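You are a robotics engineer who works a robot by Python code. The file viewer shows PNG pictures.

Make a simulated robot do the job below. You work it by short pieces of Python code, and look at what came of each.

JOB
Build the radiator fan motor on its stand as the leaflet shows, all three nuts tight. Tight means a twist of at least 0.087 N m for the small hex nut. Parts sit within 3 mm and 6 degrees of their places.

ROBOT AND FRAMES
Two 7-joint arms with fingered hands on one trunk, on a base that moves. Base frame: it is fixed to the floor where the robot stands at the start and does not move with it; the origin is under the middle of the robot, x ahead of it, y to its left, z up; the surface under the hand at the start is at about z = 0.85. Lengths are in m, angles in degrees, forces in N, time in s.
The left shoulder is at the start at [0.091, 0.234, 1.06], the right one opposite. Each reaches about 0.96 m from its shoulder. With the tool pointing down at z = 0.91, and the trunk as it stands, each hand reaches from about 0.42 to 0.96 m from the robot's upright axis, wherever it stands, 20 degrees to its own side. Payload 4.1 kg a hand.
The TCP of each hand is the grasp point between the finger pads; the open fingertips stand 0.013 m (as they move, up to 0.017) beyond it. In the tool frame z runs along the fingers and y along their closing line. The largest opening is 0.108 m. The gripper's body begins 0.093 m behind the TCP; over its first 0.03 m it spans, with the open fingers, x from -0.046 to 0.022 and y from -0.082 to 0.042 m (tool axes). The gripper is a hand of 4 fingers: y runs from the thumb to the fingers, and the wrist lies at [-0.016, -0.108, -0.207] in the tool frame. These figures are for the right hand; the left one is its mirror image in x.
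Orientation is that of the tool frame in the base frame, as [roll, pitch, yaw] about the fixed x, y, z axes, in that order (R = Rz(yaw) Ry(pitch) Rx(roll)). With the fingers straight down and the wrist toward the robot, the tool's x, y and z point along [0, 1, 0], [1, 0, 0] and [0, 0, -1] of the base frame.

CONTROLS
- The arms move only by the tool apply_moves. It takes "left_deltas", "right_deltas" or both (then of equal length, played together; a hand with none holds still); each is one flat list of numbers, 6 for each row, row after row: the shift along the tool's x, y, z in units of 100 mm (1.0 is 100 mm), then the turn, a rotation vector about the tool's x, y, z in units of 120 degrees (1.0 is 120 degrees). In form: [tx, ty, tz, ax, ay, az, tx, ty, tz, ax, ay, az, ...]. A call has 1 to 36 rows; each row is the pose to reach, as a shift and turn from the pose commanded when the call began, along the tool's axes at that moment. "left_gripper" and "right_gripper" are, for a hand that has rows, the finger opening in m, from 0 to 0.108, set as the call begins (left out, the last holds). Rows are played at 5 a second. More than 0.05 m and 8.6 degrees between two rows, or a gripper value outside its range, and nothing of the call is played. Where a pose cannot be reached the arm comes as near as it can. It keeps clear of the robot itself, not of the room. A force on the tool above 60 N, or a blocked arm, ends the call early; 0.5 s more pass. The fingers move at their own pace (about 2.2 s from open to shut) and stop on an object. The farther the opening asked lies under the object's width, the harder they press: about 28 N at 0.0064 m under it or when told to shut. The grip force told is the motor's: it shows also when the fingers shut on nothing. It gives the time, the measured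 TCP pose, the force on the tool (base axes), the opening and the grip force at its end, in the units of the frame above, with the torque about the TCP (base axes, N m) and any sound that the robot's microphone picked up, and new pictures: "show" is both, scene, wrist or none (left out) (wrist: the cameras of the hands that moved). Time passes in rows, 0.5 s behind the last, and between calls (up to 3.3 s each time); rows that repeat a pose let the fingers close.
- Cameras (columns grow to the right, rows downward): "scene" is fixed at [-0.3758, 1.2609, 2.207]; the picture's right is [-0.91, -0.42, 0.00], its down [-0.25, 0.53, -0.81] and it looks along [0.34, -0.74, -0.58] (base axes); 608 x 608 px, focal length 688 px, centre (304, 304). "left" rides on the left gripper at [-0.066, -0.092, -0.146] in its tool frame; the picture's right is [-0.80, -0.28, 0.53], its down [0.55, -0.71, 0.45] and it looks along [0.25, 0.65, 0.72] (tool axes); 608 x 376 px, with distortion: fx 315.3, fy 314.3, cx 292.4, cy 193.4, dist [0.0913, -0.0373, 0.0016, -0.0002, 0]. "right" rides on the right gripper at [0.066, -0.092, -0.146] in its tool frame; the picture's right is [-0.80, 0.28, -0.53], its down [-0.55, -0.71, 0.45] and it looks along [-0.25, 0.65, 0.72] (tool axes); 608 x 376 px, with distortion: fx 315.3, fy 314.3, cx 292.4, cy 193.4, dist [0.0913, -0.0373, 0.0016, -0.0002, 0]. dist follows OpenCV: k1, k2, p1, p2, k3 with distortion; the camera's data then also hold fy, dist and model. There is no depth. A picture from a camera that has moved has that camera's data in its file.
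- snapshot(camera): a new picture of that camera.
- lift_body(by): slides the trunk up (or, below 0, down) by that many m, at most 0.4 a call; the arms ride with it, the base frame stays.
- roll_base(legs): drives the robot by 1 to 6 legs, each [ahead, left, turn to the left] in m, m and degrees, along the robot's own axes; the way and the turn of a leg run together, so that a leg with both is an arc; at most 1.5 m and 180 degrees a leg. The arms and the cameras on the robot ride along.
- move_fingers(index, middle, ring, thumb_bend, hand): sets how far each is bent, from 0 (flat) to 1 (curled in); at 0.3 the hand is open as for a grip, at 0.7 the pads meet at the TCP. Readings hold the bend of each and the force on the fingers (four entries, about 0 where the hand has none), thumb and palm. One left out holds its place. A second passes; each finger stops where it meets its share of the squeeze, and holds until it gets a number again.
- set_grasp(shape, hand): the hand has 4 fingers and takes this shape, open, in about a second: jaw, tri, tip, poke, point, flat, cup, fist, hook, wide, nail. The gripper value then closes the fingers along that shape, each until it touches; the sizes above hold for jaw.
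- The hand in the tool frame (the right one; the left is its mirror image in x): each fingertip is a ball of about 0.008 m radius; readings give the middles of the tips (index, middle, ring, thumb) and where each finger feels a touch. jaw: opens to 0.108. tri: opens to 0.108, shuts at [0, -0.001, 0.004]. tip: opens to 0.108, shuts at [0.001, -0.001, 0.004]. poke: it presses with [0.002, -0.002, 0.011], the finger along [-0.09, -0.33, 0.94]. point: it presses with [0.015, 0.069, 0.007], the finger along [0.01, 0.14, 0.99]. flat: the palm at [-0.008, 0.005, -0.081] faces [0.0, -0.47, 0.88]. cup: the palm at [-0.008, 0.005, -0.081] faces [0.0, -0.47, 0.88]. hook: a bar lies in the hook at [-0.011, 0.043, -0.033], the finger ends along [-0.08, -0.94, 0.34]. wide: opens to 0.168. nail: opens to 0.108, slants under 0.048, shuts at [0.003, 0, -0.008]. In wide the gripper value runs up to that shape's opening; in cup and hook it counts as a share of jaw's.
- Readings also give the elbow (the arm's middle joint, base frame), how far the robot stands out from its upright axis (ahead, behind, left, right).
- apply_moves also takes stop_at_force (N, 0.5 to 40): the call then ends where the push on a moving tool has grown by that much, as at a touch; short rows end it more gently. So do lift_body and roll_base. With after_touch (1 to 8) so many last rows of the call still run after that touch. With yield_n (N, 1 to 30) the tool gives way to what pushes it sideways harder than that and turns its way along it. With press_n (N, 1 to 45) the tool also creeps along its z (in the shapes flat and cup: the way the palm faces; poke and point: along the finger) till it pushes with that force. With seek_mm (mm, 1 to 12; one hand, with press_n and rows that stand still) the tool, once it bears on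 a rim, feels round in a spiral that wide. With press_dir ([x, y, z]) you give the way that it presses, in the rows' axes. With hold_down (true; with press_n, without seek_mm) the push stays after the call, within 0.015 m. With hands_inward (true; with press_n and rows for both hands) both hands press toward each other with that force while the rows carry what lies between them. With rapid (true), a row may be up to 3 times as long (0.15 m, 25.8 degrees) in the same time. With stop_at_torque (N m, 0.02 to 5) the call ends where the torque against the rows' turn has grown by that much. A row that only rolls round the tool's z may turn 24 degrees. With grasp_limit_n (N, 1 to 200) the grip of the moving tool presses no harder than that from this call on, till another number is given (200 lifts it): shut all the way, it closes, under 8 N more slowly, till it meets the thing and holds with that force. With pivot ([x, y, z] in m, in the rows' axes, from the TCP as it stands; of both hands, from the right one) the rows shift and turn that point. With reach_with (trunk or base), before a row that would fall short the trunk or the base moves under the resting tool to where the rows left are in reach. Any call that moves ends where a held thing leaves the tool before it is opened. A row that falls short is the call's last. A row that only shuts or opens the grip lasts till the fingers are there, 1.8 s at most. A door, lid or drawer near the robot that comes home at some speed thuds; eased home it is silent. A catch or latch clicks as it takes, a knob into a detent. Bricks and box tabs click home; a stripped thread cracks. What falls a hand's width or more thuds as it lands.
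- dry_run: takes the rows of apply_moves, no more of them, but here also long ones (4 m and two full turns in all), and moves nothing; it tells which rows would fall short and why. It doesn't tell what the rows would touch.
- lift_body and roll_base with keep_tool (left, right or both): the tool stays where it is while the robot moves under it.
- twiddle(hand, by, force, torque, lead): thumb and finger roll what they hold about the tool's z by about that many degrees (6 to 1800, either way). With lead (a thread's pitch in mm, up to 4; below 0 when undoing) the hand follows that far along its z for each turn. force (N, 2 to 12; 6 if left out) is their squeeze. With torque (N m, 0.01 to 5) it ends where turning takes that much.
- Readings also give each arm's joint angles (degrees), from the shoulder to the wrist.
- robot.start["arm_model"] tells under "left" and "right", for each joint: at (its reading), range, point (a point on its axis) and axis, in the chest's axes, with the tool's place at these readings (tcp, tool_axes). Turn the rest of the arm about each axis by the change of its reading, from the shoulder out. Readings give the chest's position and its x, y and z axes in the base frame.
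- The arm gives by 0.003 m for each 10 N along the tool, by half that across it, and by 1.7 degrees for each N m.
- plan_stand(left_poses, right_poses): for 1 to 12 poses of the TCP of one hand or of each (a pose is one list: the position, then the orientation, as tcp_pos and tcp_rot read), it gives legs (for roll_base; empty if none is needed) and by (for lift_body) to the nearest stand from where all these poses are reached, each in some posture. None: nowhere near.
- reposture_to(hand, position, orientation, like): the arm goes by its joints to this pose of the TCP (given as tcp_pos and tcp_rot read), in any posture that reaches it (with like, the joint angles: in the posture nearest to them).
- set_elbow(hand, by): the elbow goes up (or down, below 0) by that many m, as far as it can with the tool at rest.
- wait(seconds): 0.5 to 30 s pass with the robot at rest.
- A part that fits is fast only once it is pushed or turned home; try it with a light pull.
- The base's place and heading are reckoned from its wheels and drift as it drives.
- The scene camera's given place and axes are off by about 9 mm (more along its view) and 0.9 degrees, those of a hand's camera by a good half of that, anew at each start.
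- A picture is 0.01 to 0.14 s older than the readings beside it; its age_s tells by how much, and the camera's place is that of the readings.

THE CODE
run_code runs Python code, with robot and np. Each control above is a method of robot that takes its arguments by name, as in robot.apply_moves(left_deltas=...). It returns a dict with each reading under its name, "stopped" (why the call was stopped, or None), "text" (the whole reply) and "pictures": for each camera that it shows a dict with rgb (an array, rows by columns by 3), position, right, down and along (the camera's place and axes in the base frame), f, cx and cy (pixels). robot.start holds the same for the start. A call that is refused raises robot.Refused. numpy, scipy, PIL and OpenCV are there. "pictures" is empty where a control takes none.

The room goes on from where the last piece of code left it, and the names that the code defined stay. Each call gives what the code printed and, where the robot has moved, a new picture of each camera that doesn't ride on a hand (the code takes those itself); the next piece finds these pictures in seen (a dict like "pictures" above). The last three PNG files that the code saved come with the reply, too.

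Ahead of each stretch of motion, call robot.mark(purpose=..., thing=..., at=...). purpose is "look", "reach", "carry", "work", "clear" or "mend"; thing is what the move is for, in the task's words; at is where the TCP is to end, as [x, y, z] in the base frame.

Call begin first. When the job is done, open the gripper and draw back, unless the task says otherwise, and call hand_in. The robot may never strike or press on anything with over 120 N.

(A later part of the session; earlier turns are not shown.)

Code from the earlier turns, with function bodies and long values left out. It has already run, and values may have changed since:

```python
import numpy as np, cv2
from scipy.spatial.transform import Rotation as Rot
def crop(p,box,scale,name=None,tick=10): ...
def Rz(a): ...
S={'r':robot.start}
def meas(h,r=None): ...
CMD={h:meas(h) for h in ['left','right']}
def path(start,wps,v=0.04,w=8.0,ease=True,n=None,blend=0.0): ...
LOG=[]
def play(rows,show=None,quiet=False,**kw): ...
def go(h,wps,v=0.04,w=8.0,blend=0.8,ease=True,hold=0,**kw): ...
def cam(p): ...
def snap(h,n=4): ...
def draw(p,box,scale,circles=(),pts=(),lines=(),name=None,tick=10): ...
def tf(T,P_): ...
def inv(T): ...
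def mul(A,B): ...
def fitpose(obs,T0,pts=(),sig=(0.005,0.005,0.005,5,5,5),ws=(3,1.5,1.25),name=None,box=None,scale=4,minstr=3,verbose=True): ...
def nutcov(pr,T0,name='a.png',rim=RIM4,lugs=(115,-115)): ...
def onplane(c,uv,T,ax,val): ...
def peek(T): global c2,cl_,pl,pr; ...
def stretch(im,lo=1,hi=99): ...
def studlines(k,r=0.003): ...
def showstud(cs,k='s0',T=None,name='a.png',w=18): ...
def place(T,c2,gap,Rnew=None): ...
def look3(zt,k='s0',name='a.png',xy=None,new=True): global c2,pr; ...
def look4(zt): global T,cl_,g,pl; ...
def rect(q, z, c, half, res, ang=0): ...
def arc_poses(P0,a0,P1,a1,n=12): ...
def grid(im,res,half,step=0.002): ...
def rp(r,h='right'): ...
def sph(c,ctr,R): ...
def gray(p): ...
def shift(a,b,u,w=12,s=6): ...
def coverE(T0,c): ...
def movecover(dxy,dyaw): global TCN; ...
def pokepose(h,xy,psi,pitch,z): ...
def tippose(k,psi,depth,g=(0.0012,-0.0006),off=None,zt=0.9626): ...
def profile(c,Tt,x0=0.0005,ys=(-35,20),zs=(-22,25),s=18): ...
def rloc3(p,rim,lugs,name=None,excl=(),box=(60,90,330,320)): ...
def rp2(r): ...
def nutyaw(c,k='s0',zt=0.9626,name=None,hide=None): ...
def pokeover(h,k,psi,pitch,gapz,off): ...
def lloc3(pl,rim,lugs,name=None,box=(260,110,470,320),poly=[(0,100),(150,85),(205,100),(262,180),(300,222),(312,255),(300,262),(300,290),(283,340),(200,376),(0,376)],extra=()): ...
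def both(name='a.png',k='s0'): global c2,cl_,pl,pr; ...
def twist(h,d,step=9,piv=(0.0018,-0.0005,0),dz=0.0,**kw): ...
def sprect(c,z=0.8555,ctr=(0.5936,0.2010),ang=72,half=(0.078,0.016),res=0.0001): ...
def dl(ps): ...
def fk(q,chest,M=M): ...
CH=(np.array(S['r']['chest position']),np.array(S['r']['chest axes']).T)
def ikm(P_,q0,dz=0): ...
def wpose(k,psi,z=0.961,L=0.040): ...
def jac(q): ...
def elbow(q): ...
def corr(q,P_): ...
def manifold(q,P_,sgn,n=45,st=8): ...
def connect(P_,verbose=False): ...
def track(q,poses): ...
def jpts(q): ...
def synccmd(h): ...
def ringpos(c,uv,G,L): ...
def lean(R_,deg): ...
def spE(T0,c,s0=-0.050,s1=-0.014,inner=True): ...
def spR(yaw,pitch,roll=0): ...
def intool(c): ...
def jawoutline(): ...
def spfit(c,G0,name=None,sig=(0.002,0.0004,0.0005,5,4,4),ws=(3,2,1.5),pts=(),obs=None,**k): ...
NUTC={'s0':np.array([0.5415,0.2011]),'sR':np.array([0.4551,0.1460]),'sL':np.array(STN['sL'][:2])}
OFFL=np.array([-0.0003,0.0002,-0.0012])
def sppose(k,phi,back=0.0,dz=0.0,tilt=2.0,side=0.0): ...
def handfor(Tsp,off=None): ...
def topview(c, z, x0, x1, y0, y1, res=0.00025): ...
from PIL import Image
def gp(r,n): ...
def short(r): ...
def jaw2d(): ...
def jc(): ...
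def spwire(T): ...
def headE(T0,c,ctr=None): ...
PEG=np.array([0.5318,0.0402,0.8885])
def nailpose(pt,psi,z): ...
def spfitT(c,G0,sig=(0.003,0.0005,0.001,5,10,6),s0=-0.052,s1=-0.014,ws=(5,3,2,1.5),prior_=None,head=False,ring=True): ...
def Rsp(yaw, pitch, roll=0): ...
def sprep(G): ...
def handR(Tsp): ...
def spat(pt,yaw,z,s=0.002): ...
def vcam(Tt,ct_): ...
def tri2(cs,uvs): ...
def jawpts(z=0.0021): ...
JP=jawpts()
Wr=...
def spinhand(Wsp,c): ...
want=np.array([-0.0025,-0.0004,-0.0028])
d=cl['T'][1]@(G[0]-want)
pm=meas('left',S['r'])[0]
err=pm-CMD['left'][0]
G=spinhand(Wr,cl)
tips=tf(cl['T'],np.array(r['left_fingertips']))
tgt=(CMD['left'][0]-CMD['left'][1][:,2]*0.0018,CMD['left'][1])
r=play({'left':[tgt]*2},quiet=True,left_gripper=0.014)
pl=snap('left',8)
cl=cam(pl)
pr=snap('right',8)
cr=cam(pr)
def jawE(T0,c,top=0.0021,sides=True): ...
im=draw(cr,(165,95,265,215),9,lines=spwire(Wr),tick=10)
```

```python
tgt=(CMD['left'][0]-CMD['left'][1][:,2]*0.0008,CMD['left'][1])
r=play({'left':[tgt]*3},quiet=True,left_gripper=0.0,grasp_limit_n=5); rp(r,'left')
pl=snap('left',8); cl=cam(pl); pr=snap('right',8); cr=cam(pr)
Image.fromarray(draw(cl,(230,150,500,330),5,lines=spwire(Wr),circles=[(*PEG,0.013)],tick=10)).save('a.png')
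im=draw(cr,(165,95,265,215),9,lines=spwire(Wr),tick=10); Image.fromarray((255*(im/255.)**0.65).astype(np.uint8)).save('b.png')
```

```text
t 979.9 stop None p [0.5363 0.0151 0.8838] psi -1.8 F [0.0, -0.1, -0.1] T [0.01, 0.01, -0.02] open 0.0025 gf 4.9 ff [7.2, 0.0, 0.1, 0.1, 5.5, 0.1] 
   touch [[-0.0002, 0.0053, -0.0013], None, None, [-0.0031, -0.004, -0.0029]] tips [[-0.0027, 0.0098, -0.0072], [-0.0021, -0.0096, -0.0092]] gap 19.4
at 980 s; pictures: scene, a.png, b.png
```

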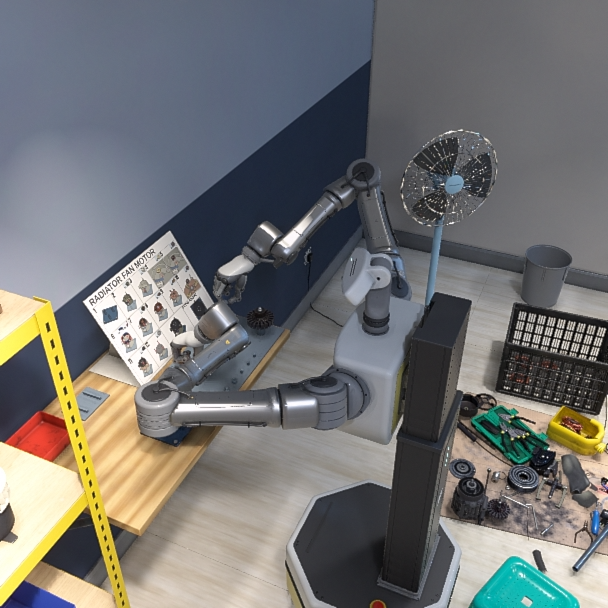

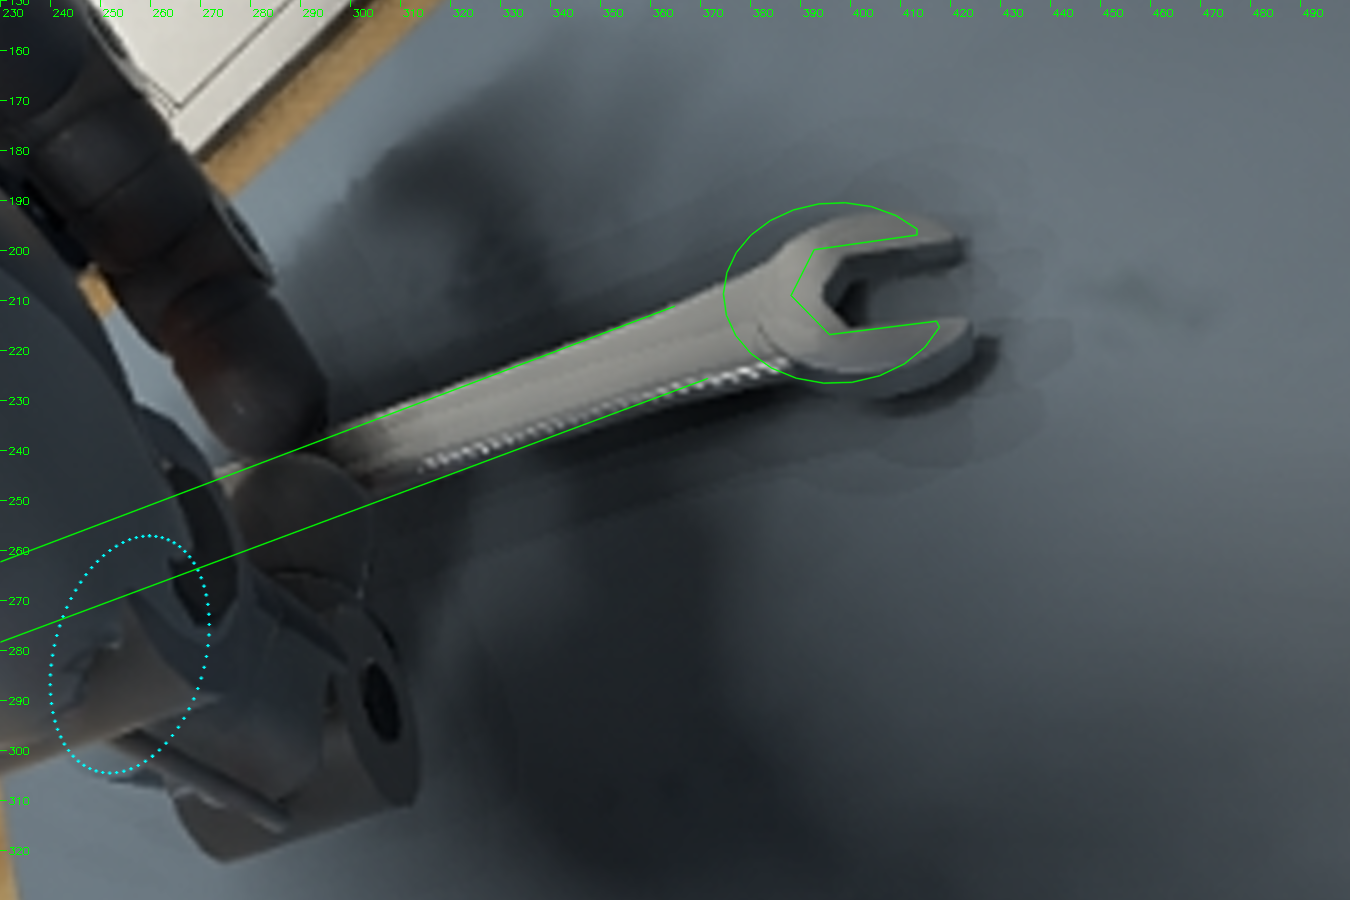

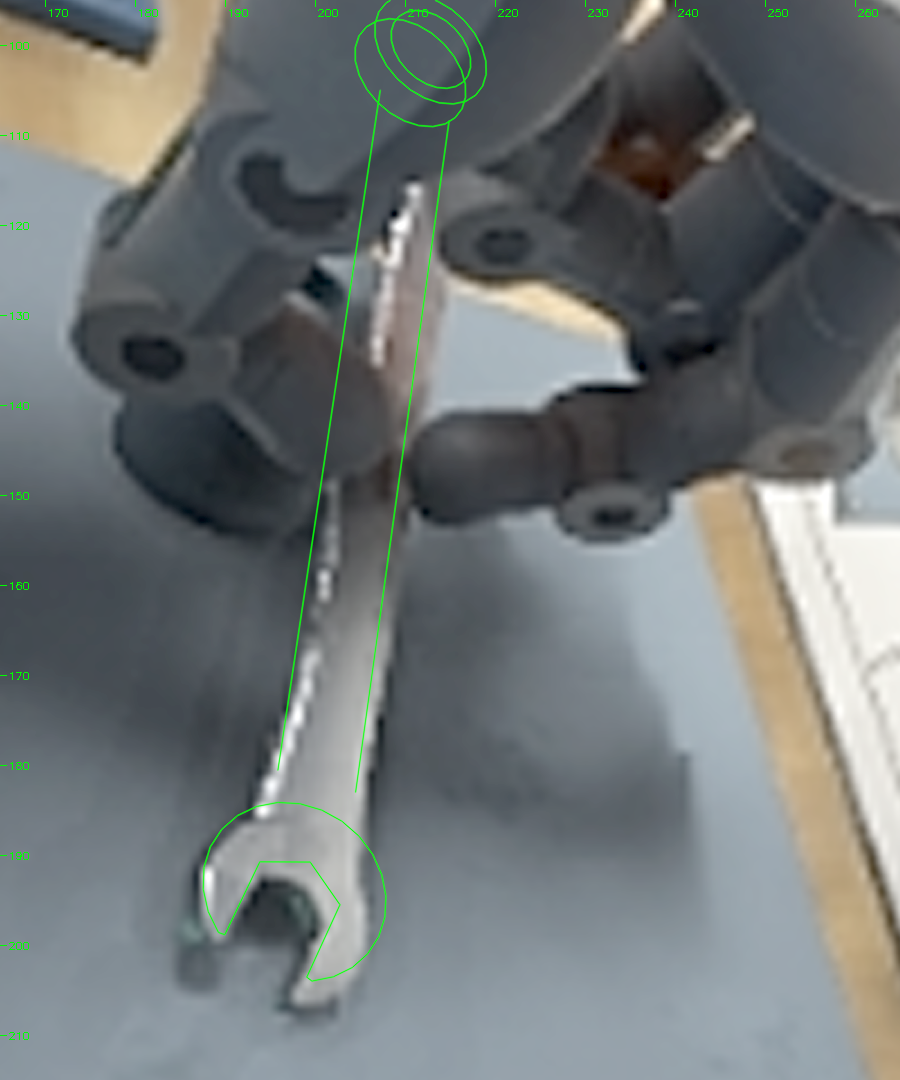

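```python
GL=(np.array([-0.0052,0.0,-0.0015]),Rsp(187,-13.6,0))
def handL(Tsp,G=None,off=None):
    H_=mul(Tsp,inv(GL if G is None else G)); return (H_[0]-(OFFL if off is None else off),H_[1])
p_,R_=CMD['left']
T_lv=(np.array([0.537,0.016,0.908]),Rz(-101))
w2=handL(T_lv)
robot.mark(purpose='carry',thing='spanner',at=[float(v) for v in w2[0]])
r=go('left',[(p_+[0,0,0.008],R_),w2],v=0.006,w=4.5,quiet=True,blend=0.6); rp(r,'left')
pl=snap('left',8); cl=cam(pl); pr=snap('right',8); cr=cam(pr)
Wl=mul(cl['T'],GL)
Image.fromarray(draw(cl,(280,160,460,280),8,lines=spwire(Wl),tick=10)).save('a.png')
im=draw(cr,(165,75,265,215),8,lines=spwire(Wl),tick=10); Image.fromarray((255*(im/255.)**0.75).astype(np.uint8)).save('b.png')
```

```text
t 981.9 stop None p [0.5384 0.0217 0.9069] psi -3.7 F [0.0, -0.4, -0.6] T [-0.04, -0.03, 0.03] open 0.0004 gf 2.7 ff [5.3, 0.0, 0.0, 0.0, 3.2, 0.1] 
   touch [[-0.0005, 0.0054, -0.001], None, None, [0.0004, -0.0047, -0.0006]] tips [[-0.0033, 0.0085, -0.0071], [-0.0014, -0.0101, -0.0082]] gap 18.6
at 982 s; pictures: scene, a.png, b.png
```

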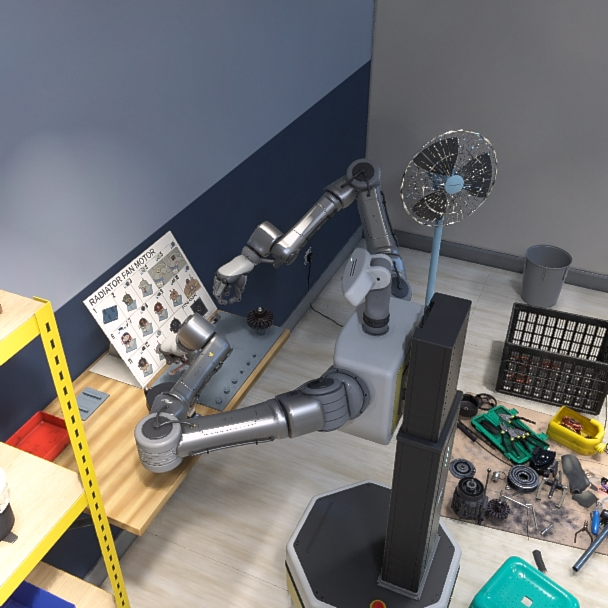

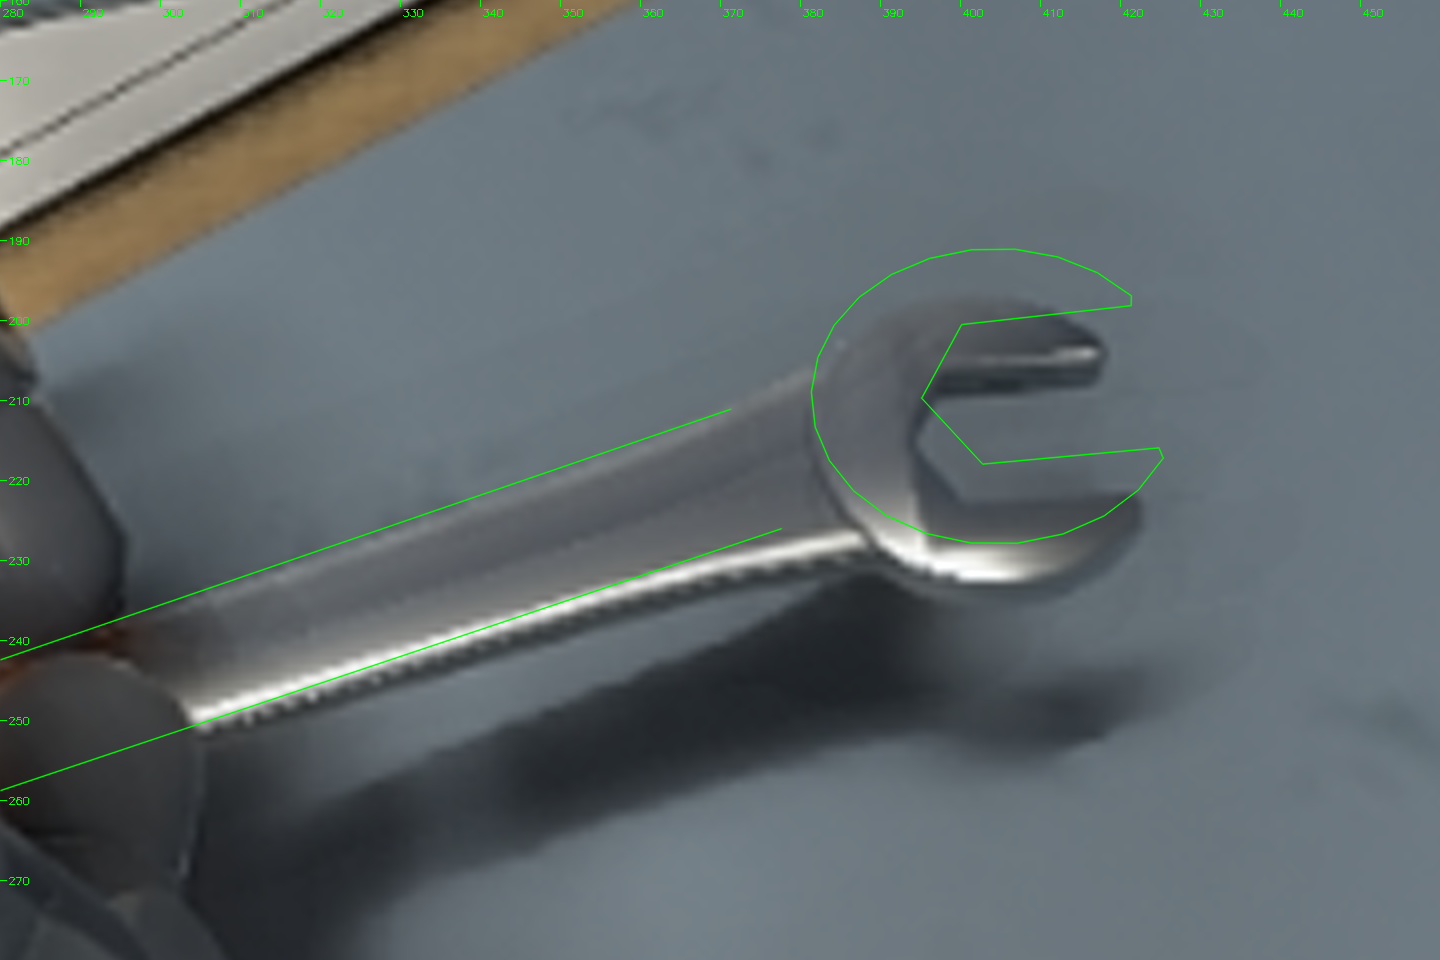

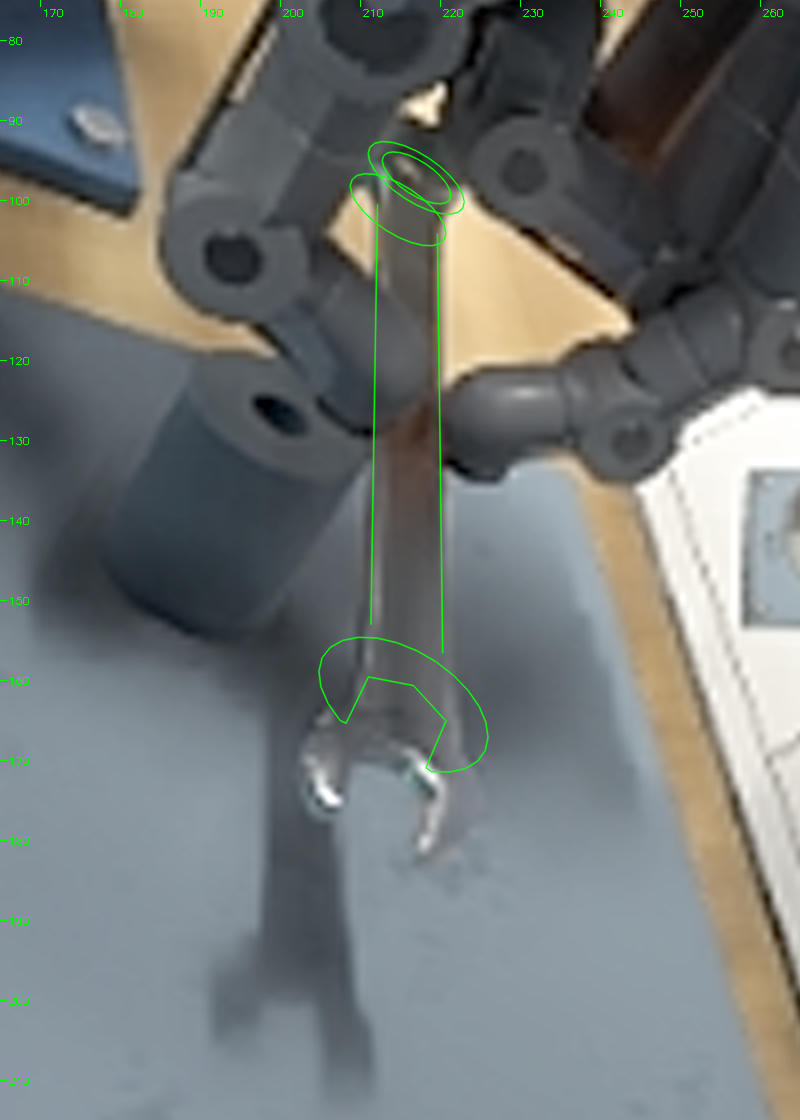

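```python
def headfit(cl,cr,G0,Pr=None,Pl=None,name=None,ws=(2,1.5),right_edges=True):
    """spanner pose in world from left (own) and right pictures; G0 prior in left tool"""
    W0=mul(cl['T'],G0); pts=[]
    if Pl: pts+=[(cl,JP[k],v) for k,v in Pl.items()]
    if Pr: pts+=[(cr,JP[k],v) for k,v in Pr.items()]
    W=W0
    if pts: W=fitpose([],W0,pts=pts,sig=(0.002,0.002,0.001,10,10,10),verbose=False)
    for it in range(2):
        obs=[(cl,spE(W,cl,0.012,0.036)[-2:]+jawE(W,cl))]
        W=fitpose(obs,W,pts=[p for p in pts if p[0] is cr],sig=(0.002,0.002,0.0005,10,10,10),ws=ws,verbose=(it==1))
    return W
Wl=headfit(cl,cr,GL,Pl={'tipA':(417,204.2),'tipB':(421.5,222),'thB':(400,222.7),'apex':(394.3,214.5)},Pr={'tipA':(218,181.3),'tipB':(206.5,175)})
G1=spinhand(Wl,cl); sprep(G1)
r=robot.wait(seconds=3); S['r']=r; LOG.append(r); rp(r,'left')
pl=snap('left',8); cl=cam(pl); pr=snap('right',8); cr=cam(pr)
Image.fromarray(draw(cl,(280,160,460,280),8,lines=spwire(Wl),tick=10)).save('a.png')
im=draw(cr,(165,75,265,215),8,lines=spwire(Wl),tick=10); Image.fromarray((255*(im/255.)**0.75).astype(np.uint8)).save('b.png')
```

```text
pose [0.538  0.0128 0.908 ] yaw -99.54 zaxis [ 5.4  -8.43] n 33 med px 0.13 sd [0.29 0.22 0.49] [0.52 1.13 0.35]
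  in tool: origin [-9.   0.1  0.4] yaw 185.6 pitch -20.9 roll -6.6 jaw [-66.6  -7.2  22.5]
t 984.9 stop None p [0.5384 0.0217 0.9067] psi -3.7 F [-0.3, -0.2, -0.5] T [-0.03, -0.01, -0.03] open 0.0008 gf 2.7 ff [3.8, 0.0, 0.0, 0.0, 3.3, 0.1] 
   touch [[0.0012, 0.0069, 0.0003], None, None, [0.002, -0.0053, -0.0007]] tips [[-0.0028, 0.0101, -0.0063], [-0.0018, -0.0093, -0.0088]] gap 19.4
at 985 s; pictures: scene, a.png, b.png
```

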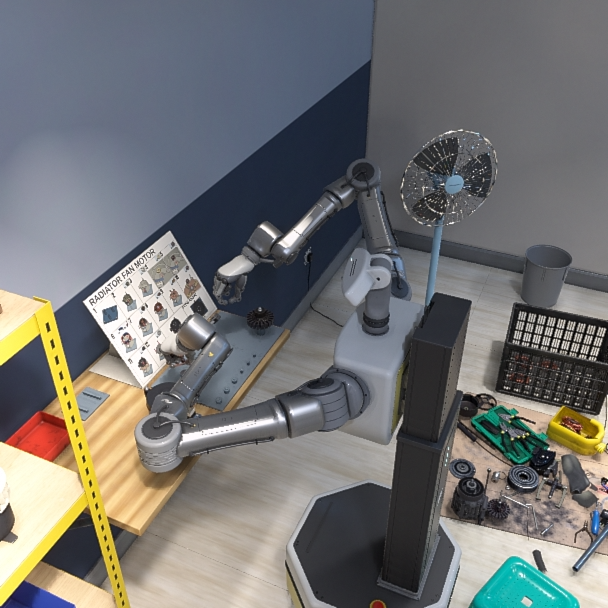

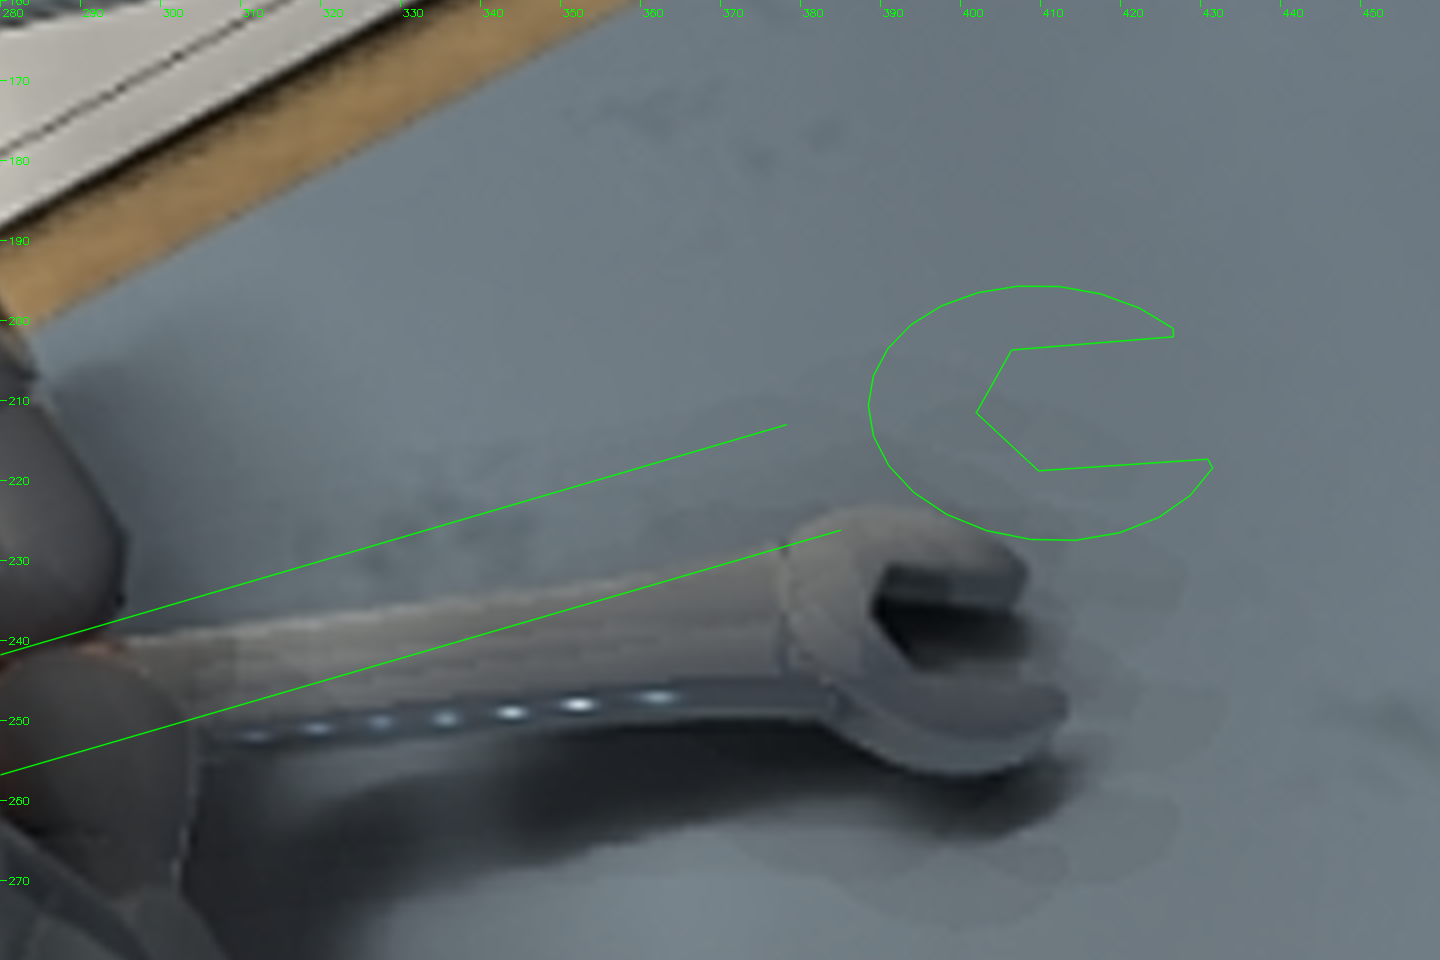

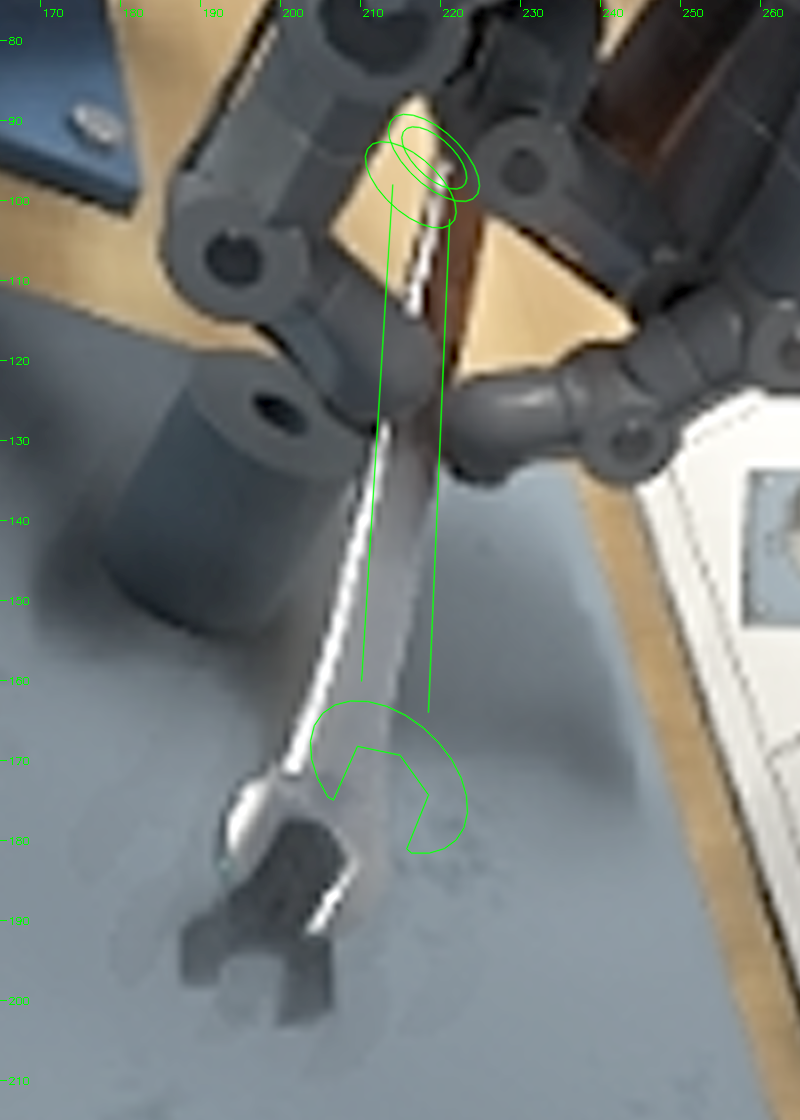

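```python
import time
pl=snap('left',6); cl=cam(pl); pr=snap('right',6); cr=cam(pr)
Image.fromarray(crop(cl,(260,180,460,310),6,None,10)).save('a.png')
im=crop(cr,(165,65,265,215),7,None,10); Image.fromarray((255*(im/255.)**0.75).astype(np.uint8)).save('b.png')
am=robot.start['arm_model']; print(am['left'] if not isinstance(am['left'],str) else am['left'][:1500])
print(CH)
```

```text
{'at': [77.27, 63.31, -25.98, 113.12, 75.52, -110.95, 56.01], 'range': [[-66.0, 170.0], [-23.0, 147.0], [-147.0, 147.0], [2.0, 144.0], [-164.0, 164.0], [-115.0, 115.0], [-172.0, 172.0]], 'point': [[0.0657, 0.1658, 0.0006], [0.0869, 0.2344, 0.0168], [0.1645, 0.3186, 0.0248], [0.3615, 0.4986, 0.0651], [0.4082, 0.4316, 0.1391], [0.4955, 0.2942, 0.3069], [0.5289, 0.2942, 0.2632]], 'axis': [[0.0012, -0.9554, -0.2954], [0.2166, -0.2882, 0.9328], [-0.6758, -0.7338, -0.0698], [0.5385, -0.4268, -0.7266], [-0.1975, 0.7743, -0.6012], [-0.6585, -0.5591, -0.5037], [-0.6075, -0.0001, 0.7943]], 'slides': [False, False, False, False, False, False, False], 'tcp': [0.6052, 0.278, 0.1007], 'tool_axes': [[0.0, 1.0, 0.0001], [1.0, 0.0, 0.0072], [0.0072, 0.0001, -1.0]]}
(array([-0.0369, -0.0695,  1.045 ]), array([[ 1.0e+00,  8.0e-04,  4.5e-03],
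       [-8.0e-04,  1.0e+00,  1.3e-03],
       [-4.5e-03, -1.3e-03,  1.0e+00]]))
at 985 s; pictures: a.png, b.png
```

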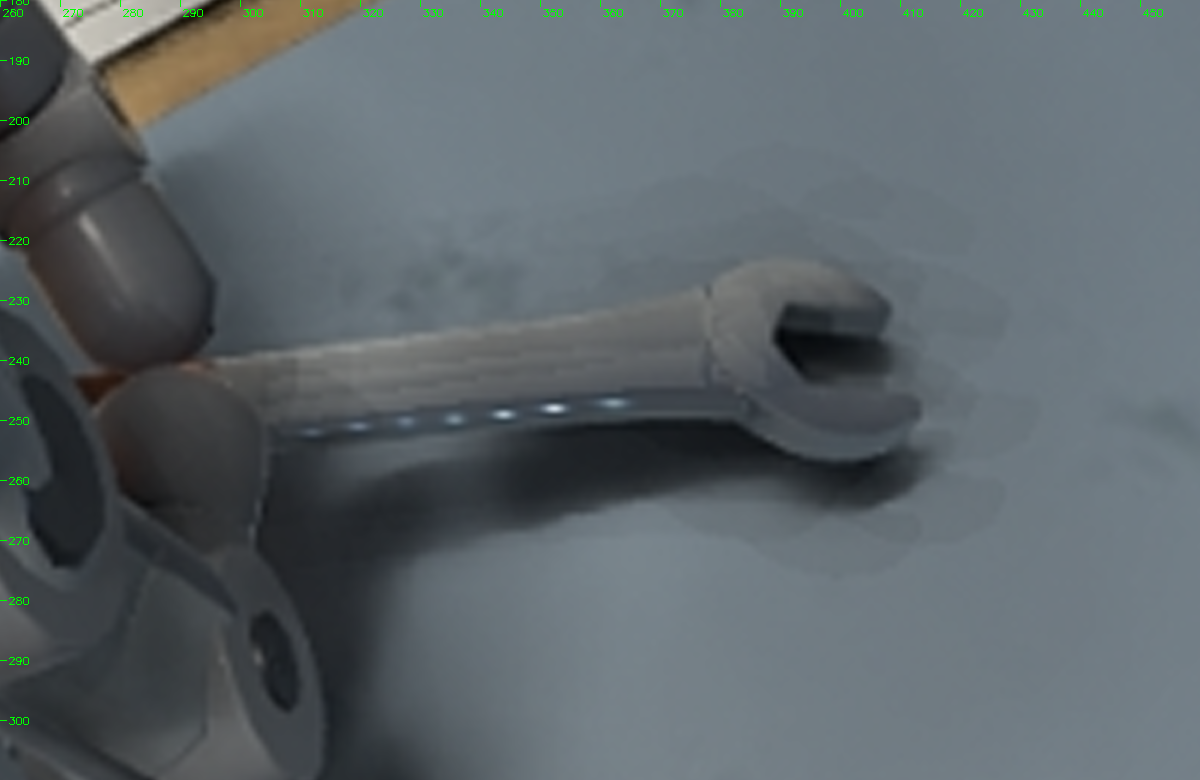

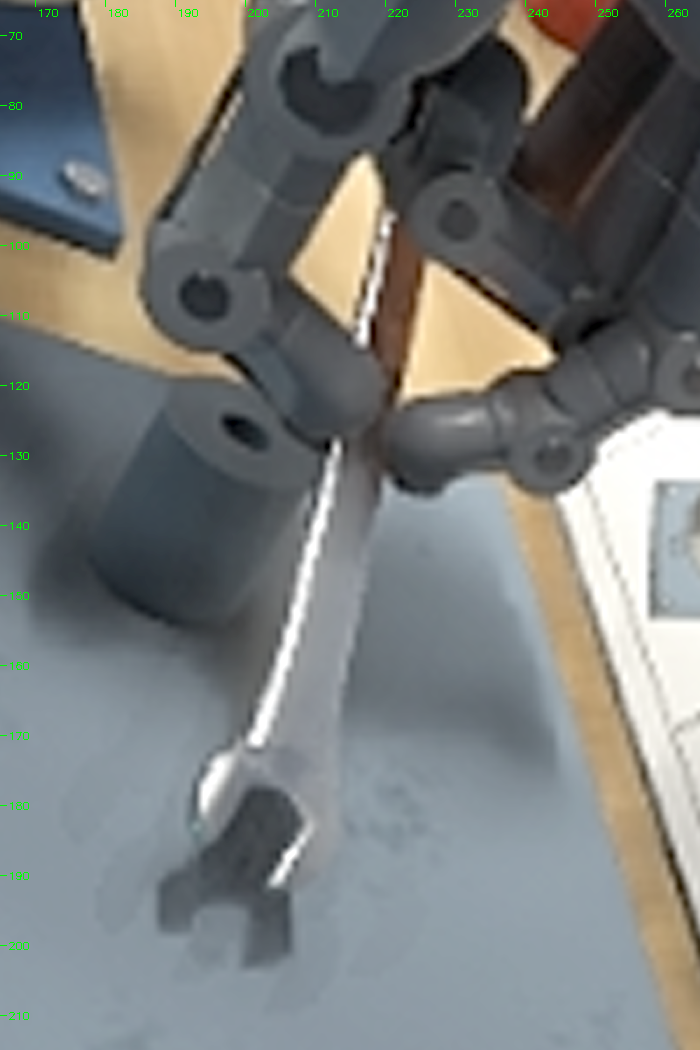

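```python
AM=robot.start['arm_model']
def rodr(a,th):
    K=np.array([[0,-a[2],a[1]],[a[2],0,-a[0]],[-a[1],a[0],0]]); return np.eye(3)+np.sin(th)*K+(1-np.cos(th))*K@K
ARM={h:dict(ax=np.array(AM[h]['axis'])/np.linalg.norm(AM[h]['axis'],axis=1,keepdims=True),pt=np.array(AM[h]['point']),at=np.array(AM[h]['at']),tcp=np.array(AM[h]['tcp']),R=np.array(AM[h]['tool_axes']).T,rng=np.array(AM[h]['range'])) for h in ('left','right')}
def fk2(h,q,ch):
    A=ARM[h]; Rr=ch[1].copy(); t=ch[0].copy(); P_=[]; Z=[]
    for i in range(7):
        p=A['pt'][i]; P_.append(Rr@p+t); Z.append(Rr@A['ax'][i]); Ri=rodr(A['ax'][i],np.radians(q[i]-A['at'][i]))
        t=t+Rr@(p-Ri@p); Rr=Rr@Ri
    return Rr@A['tcp']+t,Rr@A['R'],np.array(P_),np.array(Z)
def ik2(h,T,q0,ch,n=60,soft=12):
    A=ARM[h]; q=np.array(q0,float); lo,hi=A['rng'].T
    for it in range(n):
        p,R_,P_,Z=fk2(h,q,ch); e=np.r_[T[0]-p,0.2*Rot.from_matrix(T[1]@R_.T).as_rotvec()]
        J=np.vstack([np.cross(Z,p-P_).T,0.2*Z.T]); Ji=J.T@np.linalg.inv(J@J.T+1e-5*np.eye(6))
        g=np.exp(-(q-lo)/soft)-np.exp(-(hi-q)/soft); gn=(np.eye(7)-Ji@J)@g; 
        dq=np.degrees(Ji@e)+gn*min(25,5/(np.linalg.norm(gn)+1e-9))*(it<n-6); s=np.abs(dq).max()
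        q=np.clip(q+dq*min(1,15/max(s,1e-9)),lo,hi)
    p,R_,P_,Z=fk2(h,q,ch); err=np.linalg.norm(T[0]-p)+0.2*Rot.from_matrix(T[1]@R_.T).magnitude()
    return q,err,np.minimum(q-lo,hi-q).min(),P_
def chest(dx=0,dy=0,dz=0,th=0): return (np.array([-0.0376+dx,-0.0695+dy,1.0456+dz]),Rz(th))
for h in ('left','right'):
    p,R_,P_,Z=fk2(h,S['r'][h+'_joint angles'],chest()); print(h,p.round(3),S['r'][h+'_tcp_pos'],P_[3].round(3),S['r'][h+'_elbow'],'wrist in tool',(R_.T@(P_[5]-p)).round(3),'j7 axis in tool',(R_.T@Z[6]).round(2),ARM[h]['rng'].tolist())
def palmup(zeta,tilt=0):
    # tool z heads along zeta (tilt: degrees below level), tool y points down (thumb on top)
    z=np.array([np.cos(np.radians(zeta))*np.cos(np.radians(tilt)),np.sin(np.radians(zeta))*np.cos(np.radians(tilt)),-np.sin(np.radians(tilt))])
    x=np.array([-np.sin(np.radians(zeta)),np.cos(np.radians(zeta)),0])*(-1); y=np.cross(z,x)
    return np.c_[x,y,z]
print(palmup(0).round(2), np.linalg.det(palmup(0)))
rs=np.random.RandomState(0)
def best(h,T,ch,k=8):
    out=[]
    for i in range(k):
        lo,hi=ARM[h]['rng'].T; q0=lo+(hi-lo)*(0.15+0.7*rs.rand(7))
        q,err,m,P_=ik2(h,T,q0,ch)
        if err<0.002: out.append((m,q,P_))
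    return sorted(out,key=lambda a:-a[0])
t0=time.time()
for z in (-100,-70,-40,-10,20):
    o=best('left',(np.array([0.50,0.30,0.96]),palmup(z)),chest(-0.1),12)
    print(z,[(round(m),q.round().astype(int).tolist(),P_[3].round(2).tolist()) for m,q,P_ in o[:1]+o[-1:]])
print(time.time()-t0)
```

```text
left [0.535 0.024 0.909] [0.5384, 0.0217, 0.9067] [0.337 0.419 1.058] [0.3365, 0.418, 1.057] wrist in tool [ 0.016 -0.108 -0.207] j7 axis in tool [-0.  -0.6 -0.8] [[-66.0, 170.0], [-23.0, 147.0], [-147.0, 147.0], [2.0, 144.0], [-164.0, 164.0], [-115.0, 115.0], [-172.0, 172.0]]
right [ 0.511 -0.188  0.987] [0.5161, -0.191, 0.9842] [ 0.227 -0.572  1.279] [0.2289, -0.5743, 1.2762] wrist in tool [-0.016 -0.108 -0.207] j7 axis in tool [0.  0.6 0.8] [[-66.0, 170.0], [-23.0, 147.0], [-147.0, 147.0], [2.0, 144.0], [-164.0, 164.0], [-115.0, 115.0], [-172.0, 172.0]]
[[ 0. -0.  1.]
 [-1.  0.  0.]
 [-0. -1. -0.]] 1.0
-100 [(21, [81, 72, -105, 52, -13, 94, -117], [0.19, 0.46, 1.11]), (0, [106, 59, -145, 50, -164, -95, 60], [0.24, 0.38, 1.2])]
-70 [(50, [48, 85, -55, 79, -33, 65, -81], [0.08, 0.53, 1.06]), (7, [114, 28, 140, 98, 84, 104, -159], [0.3, 0.21, 1.23])]
-40 [(44, [20, 62, 7, 97, -90, 71, -27], [0.06, 0.5, 0.9]), (2, [26, 38, 21, 121, 70, -99, 170], [0.12, 0.4, 0.8])]
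-10 [(29, [24, 74, -6, 115, -117, 64, 27], [0.05, 0.53, 0.97]), (10, [52, 96, -63, 134, 35, -42, -107], [0.03, 0.54, 1.11])]
20 [(23, [67, 80, -55, 121, -134, 82, 80], [0.14, 0.5, 1.1]), (6, [45, -15, 46, 134, 158, 102, -32], [0.2, 0.06, 0.79])]
2.1846699714660645
at 985 s; pictures: none, as the robot has not moved
```

```python
def handpts(h):
    sx=1 if h=='left' else -1
    g=np.array([[x,y,z] for x in np.linspace(-0.025,0.051,5) for y in (-0.056,-0.03,0,0.025,0.05) for z in np.linspace(-0.14,-0.028,7)])
    g2=np.array([[x,y,z] for x in (-0.018,0,0.018) for y in (-0.025,0,0.03) for z in (-0.02,-0.005,0.012)])
    g3=np.array([[-0.066+dx,-0.092+dy,-0.146+dz] for dx in(-0.025,0.025) for dy in (-0.025,0.025) for dz in (-0.025,0.025)])
    P_=np.vstack([g,g2,g3]); P_[:,0]*=sx; return P_
OBST=[((0.4814,0.2009),0.056,0.968)]+[(tuple(NUTC[k]),0.008,0.967) for k in NUTC]+[((0.405,0.2),0.018,0.942),((0.42,0.2),0.016,0.942),(tuple(PEG[:2]),0.013,0.889),((0.44,0.56),0.03,2.0),((0.438,-0.25),0.05,0.95)]
def clear(P_):
    d=[]
    for c,r_,top in OBST:
        dr=np.linalg.norm(P_[:,:2]-c,axis=1)-r_; dz=P_[:,2]-top
        d.append(np.where((dr>0)&(dz>0),np.hypot(dr,dz),np.maximum(dr,dz)).min())
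    lf=(0.626+(P_[:,2]-0.851)*0.42-P_[:,0])*0.92; lf=np.where(P_[:,1]<0.113,lf,np.hypot(np.maximum(lf,0),P_[:,1]-0.113)); d.append(lf.min())
    return min(d)
NY={'s0':9,'sR':21,'sL':36}
def workpose(k,jd,beta,L=0.09):
    # jd: jaw direction; heading zeta = jd - beta
    u=np.array([np.cos(np.radians(jd)),np.sin(np.radians(jd)),0]); return (np.r_[NUTC[k],0.9605]-L*u-palmup(jd-beta)[:,2]*0.004,palmup(jd-beta))
def armok(h,P_,ch):
    w=P_[5]; e=P_[3]; fa=np.array([e+(w-e)*t for t in np.linspace(0,1,6)])
    dch=min(np.hypot(max(abs(p[0]-ch[0][0])-0.11,0),max(abs(p[1]-ch[0][1])-0.17,0)) for p in fa[2:])
    return min(clear(fa)-0.055,dch-0.06, min(max(0.368-p[0],p[2]-0.851) for p in fa)-0.055)
def scan(h,k,beta,flip,ch):
    out=[]
    for phi in np.arange(NY[k]+30-240,NY[k]+30+121,60):
        jd=phi-15*flip; ze=(jd-beta+180)%360-180
        if not (-125<ze*(1 if h=='left' else -1)<60): continue
        ms=[];cs=[]
        hp=handpts(h)
        for d in (0,-30):
            T=workpose(k,jd+d,beta); cs.append(clear(tf(T,hp)))
        u=np.array([np.cos(np.radians(jd)),np.sin(np.radians(jd))]); sh=np.array([NUTC[k]-u*t for t in np.arange(0.02,0.135,0.005)])
        cb=min(np.linalg.norm(sh-[0.4814,0.2009],axis=1).min()-0.02,min(np.linalg.norm(sh-NUTC[j],axis=1).min()-0.012 for j in NUTC if j!=k))
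        if min(cs)<0.006 or cb<0.003: continue
        o=[a for a in best(h,workpose(k,jd,beta),ch,6) if armok(h,a[2],ch)>0]
        if not o: continue
        q,err,m2,P2=ik2(h,workpose(k,jd-30,beta),o[0][1],ch)
        if err<0.002: out.append((round(min(o[0][0],m2)),round((jd+180)%360-180),round(ze),round(min(cs)*1000)))
    return sorted(out,reverse=True)
t0=time.time()
for h in ('left','right'):
  for beta in (-90,-45,0,45,90):
    for ch in ((-0.15,0),):
        print(h,beta,ch,{k:scan(h,k,beta,-1,chest(*ch))[:2] for k in NUTC})
print(time.time()-t0)
```

```text
left -90 (-0.15, 0) {'s0': [(35, -126, -36, 19)], 'sR': [], 'sL': [(34, -99, -9, 24), (19, -39, 51, 18)]}
left -45 (-0.15, 0) {'s0': [], 'sR': [(10, 6, 51, 11)], 'sL': [(13, -39, 6, 57)]}
left 0 (-0.15, 0) {'s0': [], 'sR': [], 'sL': []}
left 45 (-0.15, 0) {'s0': [], 'sR': [(6, 66, 21, 64)], 'sL': [(16, 21, -24, 16), (0, -39, -84, 36)]}
left 90 (-0.15, 0) {'s0': [], 'sR': [(27, 126, 36, 29), (16, 66, -24, 38)], 'sL': [(27, 21, -69, 9)]}
right -90 (-0.15, 0) {'s0': [], 'sR': [], 'sL': [(9, -39, 51, 43)]}
right -45 (-0.15, 0) {'s0': [], 'sR': [(47, 66, 111, 63), (32, 6, 51, 11)], 'sL': []}
right 0 (-0.15, 0) {'s0': [], 'sR': [(25, 66, 66, 74)], 'sL': []}
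right 45 (-0.15, 0) {'s0': [(48, 114, 69, 14)], 'sR': [(43, 126, 81, 21), (29, 66, 21, 51)], 'sL': []}
right 90 (-0.15, 0) {'s0': [], 'sR': [(32, 126, 36, 31), (6, 66, -24, 12)], 'sL': []}
9.786388397216797
at 985 s; pictures: none, as the robot has not moved
```

```python
def scan2(h,k,beta,flip,ch,sw=25,L=0.09,lim=(-135,60),verbose=False):
    out=[]
    for phi in np.arange(NY[k]+30-240,NY[k]+30+61,60):
        jd=phi-15*flip; ze=(jd-beta+180)%360-180
        if not (lim[0]<ze*(1 if h=='left' else -1)<lim[1]): continue
        hp=handpts(h); cs=[clear(tf(workpose(k,jd+d,beta,L),hp)) for d in (0,-sw)]
        cb=1
        for d in (0,-sw):
            u=np.array([np.cos(np.radians(jd+d)),np.sin(np.radians(jd+d))]); sh=np.array([NUTC[k]-u*t for t in np.arange(0.02,0.135,0.005)])
            cb=min(cb,np.linalg.norm(sh-[0.4814,0.2009],axis=1).min()-0.02,min(np.linalg.norm(sh-NUTC[j],axis=1).min()-0.012 for j in NUTC if j!=k))
        if min(cs)<0.006 or cb<0.003:
            if verbose: print('   ',k,round(jd),round(ze),'clear',np.round(cs,3),round(cb,3))
            continue
        o=best(h,workpose(k,jd,beta,L),ch,8); o2=[a for a in o if armok(h,a[2],ch)>0]
        if not o2:
            if verbose: print('   ',k,round(jd),round(ze),'arm',[(round(a[0]),round(armok(h,a[2],ch),3),a[2][3].round(2).tolist(),a[2][5].round(2).tolist()) for a in o[:2]])
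            continue
        q,err,m2,P2=ik2(h,workpose(k,jd-sw,beta,L),o2[0][1],ch)
        if err<0.002: out.append((round(min(o2[0][0],m2)),round((jd+180)%360-180),round(ze),round(min(cs)*1000)))
        elif verbose: print('   ',k,round(jd),round(ze),'end unreachable')
    return sorted(out,reverse=True)
for beta in (0,-45):
    for k in NUTC: print(beta,k,scan2('left',k,beta,-1,chest(-0.15),verbose=True))
```

```text
s0 -126 -126 arm []
    s0 -6 -6 clear [-0.033 -0.023] -0.014
    s0 54 54 clear [-0.    -0.025] -0.005
0 s0 [(14, -66, -66, 13)]
    sR -114 -114 clear [-0.035 -0.029] -0.018
    sR -54 -54 clear [-0.006 -0.018] 0.009
    sR 6 6 clear [0.038 0.006] 0.046
0 sR []
    sL -99 -99 arm [(9, np.float64(-0.052), [0.17, 0.43, 1.09], [0.49, 0.56, 1.07]), (8, np.float64(-0.052), [0.16, 0.44, 1.08], [0.49, 0.56, 1.07])]
    sL -39 -39 clear [0.074 0.003] 0.059
    sL 21 21 clear [0.004 0.037] 0.046
0 sL []
    s0 -126 -81 end unreachable
    s0 -66 -21 clear [-0.004  0.022] 0.035
    s0 -6 39 clear [-0.037 -0.025] -0.014
-45 s0 []
    sR -174 -129 clear [-0.011 -0.034] 0.032
    sR -114 -69 clear [-0.037 -0.033] -0.018
    sR -54 -9 clear [-0.011 -0.009] 0.009
-45 sR [(13, 6, 51, 17)]
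    sL -159 -114 arm []
    sL -99 -54 clear [-0.01   0.058] 0.053
-45 sL [(4, -39, 6, 57)]
at 985 s; pictures: none, as the robot has not moved
```

```python
t0=time.time(); RES={}
for h in ('left','right'):
  for flip in (-1,1):
    for beta in range(-105,106,15):
        row={}
        for k in NUTC:
            al=[]
            for dx in (0,-0.12,-0.24):
                al+=[(a,dx) for a in scan2(h,k,beta,flip,chest(dx),sw=20)]
            row[k]=sorted(al,reverse=True)
        RES[h,flip,beta]=row
        print(h,flip,beta,' | '.join(k+' '+(str(row[k][0]) if row[k] else '-') for k in NUTC))
    if time.time()-t0>100: break
print(time.time()-t0)
```

```text
left -1 -105 s0 ((32, 174, -81, 29), 0) | sR - | sL ((43, -159, -54, 9), 0)
left -1 -90 s0 ((43, -126, -36, 19), -0.12) | sR - | sL ((51, -99, -9, 42), -0.24)
left -1 -75 s0 ((46, -126, -51, 29), 0) | sR - | sL ((57, -99, -24, 9), -0.24)
left -1 -60 s0 ((41, -126, -66, 41), 0) | sR - | sL ((48, -99, -39, 25), -0.12)
left -1 -45 s0 - | sR ((12, 6, 51, 23), -0.24) | sL ((28, -39, 6, 57), -0.24)
left -1 -30 s0 - | sR ((7, 6, 36, 19), -0.24) | sL ((33, -39, -9, 67), -0.24)
left -1 -15 s0 ((43, -66, -51, 10), -0.12) | sR ((5, 6, 21, 15), -0.24) | sL ((41, -39, -24, 65), -0.24)
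left -1 0 s0 ((35, -66, -66, 13), 0) | sR ((21, 6, 6, 12), -0.24) | sL ((44, -39, -39, 23), -0.24)
left -1 15 s0 - | sR ((22, 66, 51, 71), -0.24) | sL ((21, 21, 6, 7), -0.24)
left -1 30 s0 - | sR ((30, 66, 36, 67), -0.24) | sL ((33, -39, -69, 22), 0)
left -1 45 s0 - | sR ((32, 6, -39, 13), -0.24) | sL ((31, 21, -24, 16), -0.24)
left -1 60 s0 ((27, 114, 54, 21), -0.12) | sR ((25, 66, 6, 62), -0.24) | sL ((40, 21, -39, 15), -0.24)
left -1 75 s0 ((39, 114, 39, 21), -0.24) | sR ((30, 126, 51, 24), -0.24) | sL ((40, 21, -54, 13), -0.24)
left -1 90 s0 ((42, 114, 24, 8), -0.24) | sR ((33, 126, 36, 29), -0.24) | sL ((35, 21, -69, 9), -0.24)
left -1 105 s0 - | sR ((39, 66, -39, 29), -0.24) | sL -
left 1 -105 s0 ((47, -156, -51, 27), -0.12) | sR - | sL ((54, -129, -24, 29), -0.24)
left 1 -90 s0 ((36, -156, -66, 38), 0) | sR - | sL ((48, -129, -39, 24), -0.12)
left 1 -75 s0 ((27, -156, -81, 50), 0) | sR - | sL ((41, -129, -54, 28), -0.12)
left 1 -60 s0 ((35, -96, -36, 13), 0) | sR - | sL ((25, -69, -9, 61), -0.12)
left 1 -45 s0 ((45, -96, -51, 27), -0.12) | sR - | sL ((48, -69, -24, 26), -0.24)
left 1 -30 s0 - | sR - | sL ((23, -9, 21, 34), -0.24)
left 1 -15 s0 - | sR ((27, 36, 51, 53), -0.24) | sL ((22, -9, 6, 42), -0.24)
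left 1 0 s0 - | sR ((26, 36, 36, 50), -0.24) | sL ((17, -9, -9, 43), -0.24)
left 1 15 s0 - | sR ((21, 36, 21, 49), -0.24) | sL ((34, -9, -24, 45), -0.24)
left 1 30 s0 ((30, 84, 54, 8), -0.24) | sR ((20, 36, 6, 50), -0.24) | sL ((14, -9, -39, 49), -0.12)
left 1 45 s0 ((38, 84, 39, 7), -0.24) | sR ((27, 96, 51, 54), -0.12) | sL ((36, -9, -54, 42), -0.24)
left 1 60 s0 - | sR ((34, 96, 36, 56), -0.24) | sL ((32, -9, -69, 53), -0.12)
left 1 75 s0 - | sR ((36, 96, 21, 58), -0.24) | sL ((27, -9, -84, 49), 0)
left 1 90 s0 ((29, 144, 54, 13), -0.24) | sR ((43, 36, -54, 14), -0.24) | sL ((18, -9, -99, 45), 0)
left 1 105 s0 ((41, 144, 39, 21), -0.24) | sR ((32, 156, 51, 21), -0.24) | sL ((12, -9, -114, 43), 0)
right -1 -105 s0 - | sR ((50, 6, 111, 13), -0.12) | sL ((24, -39, 66, 22), -0.12)
right -1 -90 s0 - | sR ((53, 6, 96, 16), -0.24) | sL ((18, -39, 51, 43), -0.12)
right -1 -75 s0 - | sR ((38, 6, 81, 20), -0.12) | sL ((9, -39, 36, 60), -0.12)
right -1 -60 s0 - | sR ((45, 6, 66, 23), -0.24) | sL -
right -1 -45 s0 - | sR ((45, 66, 111, 63), -0.12) | sL -
right -1 -30 s0 - | sR ((50, 66, 96, 67), -0.24) | sL -
right -1 -15 s0 - | sR ((56, 66, 81, 71), -0.24) | sL -
right -1 0 s0 - | sR ((48, 66, 66, 74), -0.24) | sL -
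right -1 15 s0 - | sR ((47, 126, 111, 21), -0.12) | sL ((2, 21, 6, 7), 0)
right -1 30 s0 ((49, 114, 84, 21), -0.12) | sR ((51, 126, 96, 21), -0.12) | sL -
right -1 45 s0 ((46, 114, 69, 21), -0.12) | sR ((47, 126, 81, 21), -0.12) | sL -
right -1 60 s0 ((39, 114, 54, 10), -0.12) | sR ((41, 126, 66, 22), -0.12) | sL -
right -1 75 s0 - | sR ((47, -174, 111, 6), 0) | sL -
right -1 90 s0 - | sR ((43, 126, 36, 31), -0.24) | sL -
right -1 105 s0 ((48, 174, 69, 20), 0) | sR ((40, 126, 21, 29), -0.24) | sL -
183.419175863266
at 985 s; pictures: none, as the robot has not moved
```

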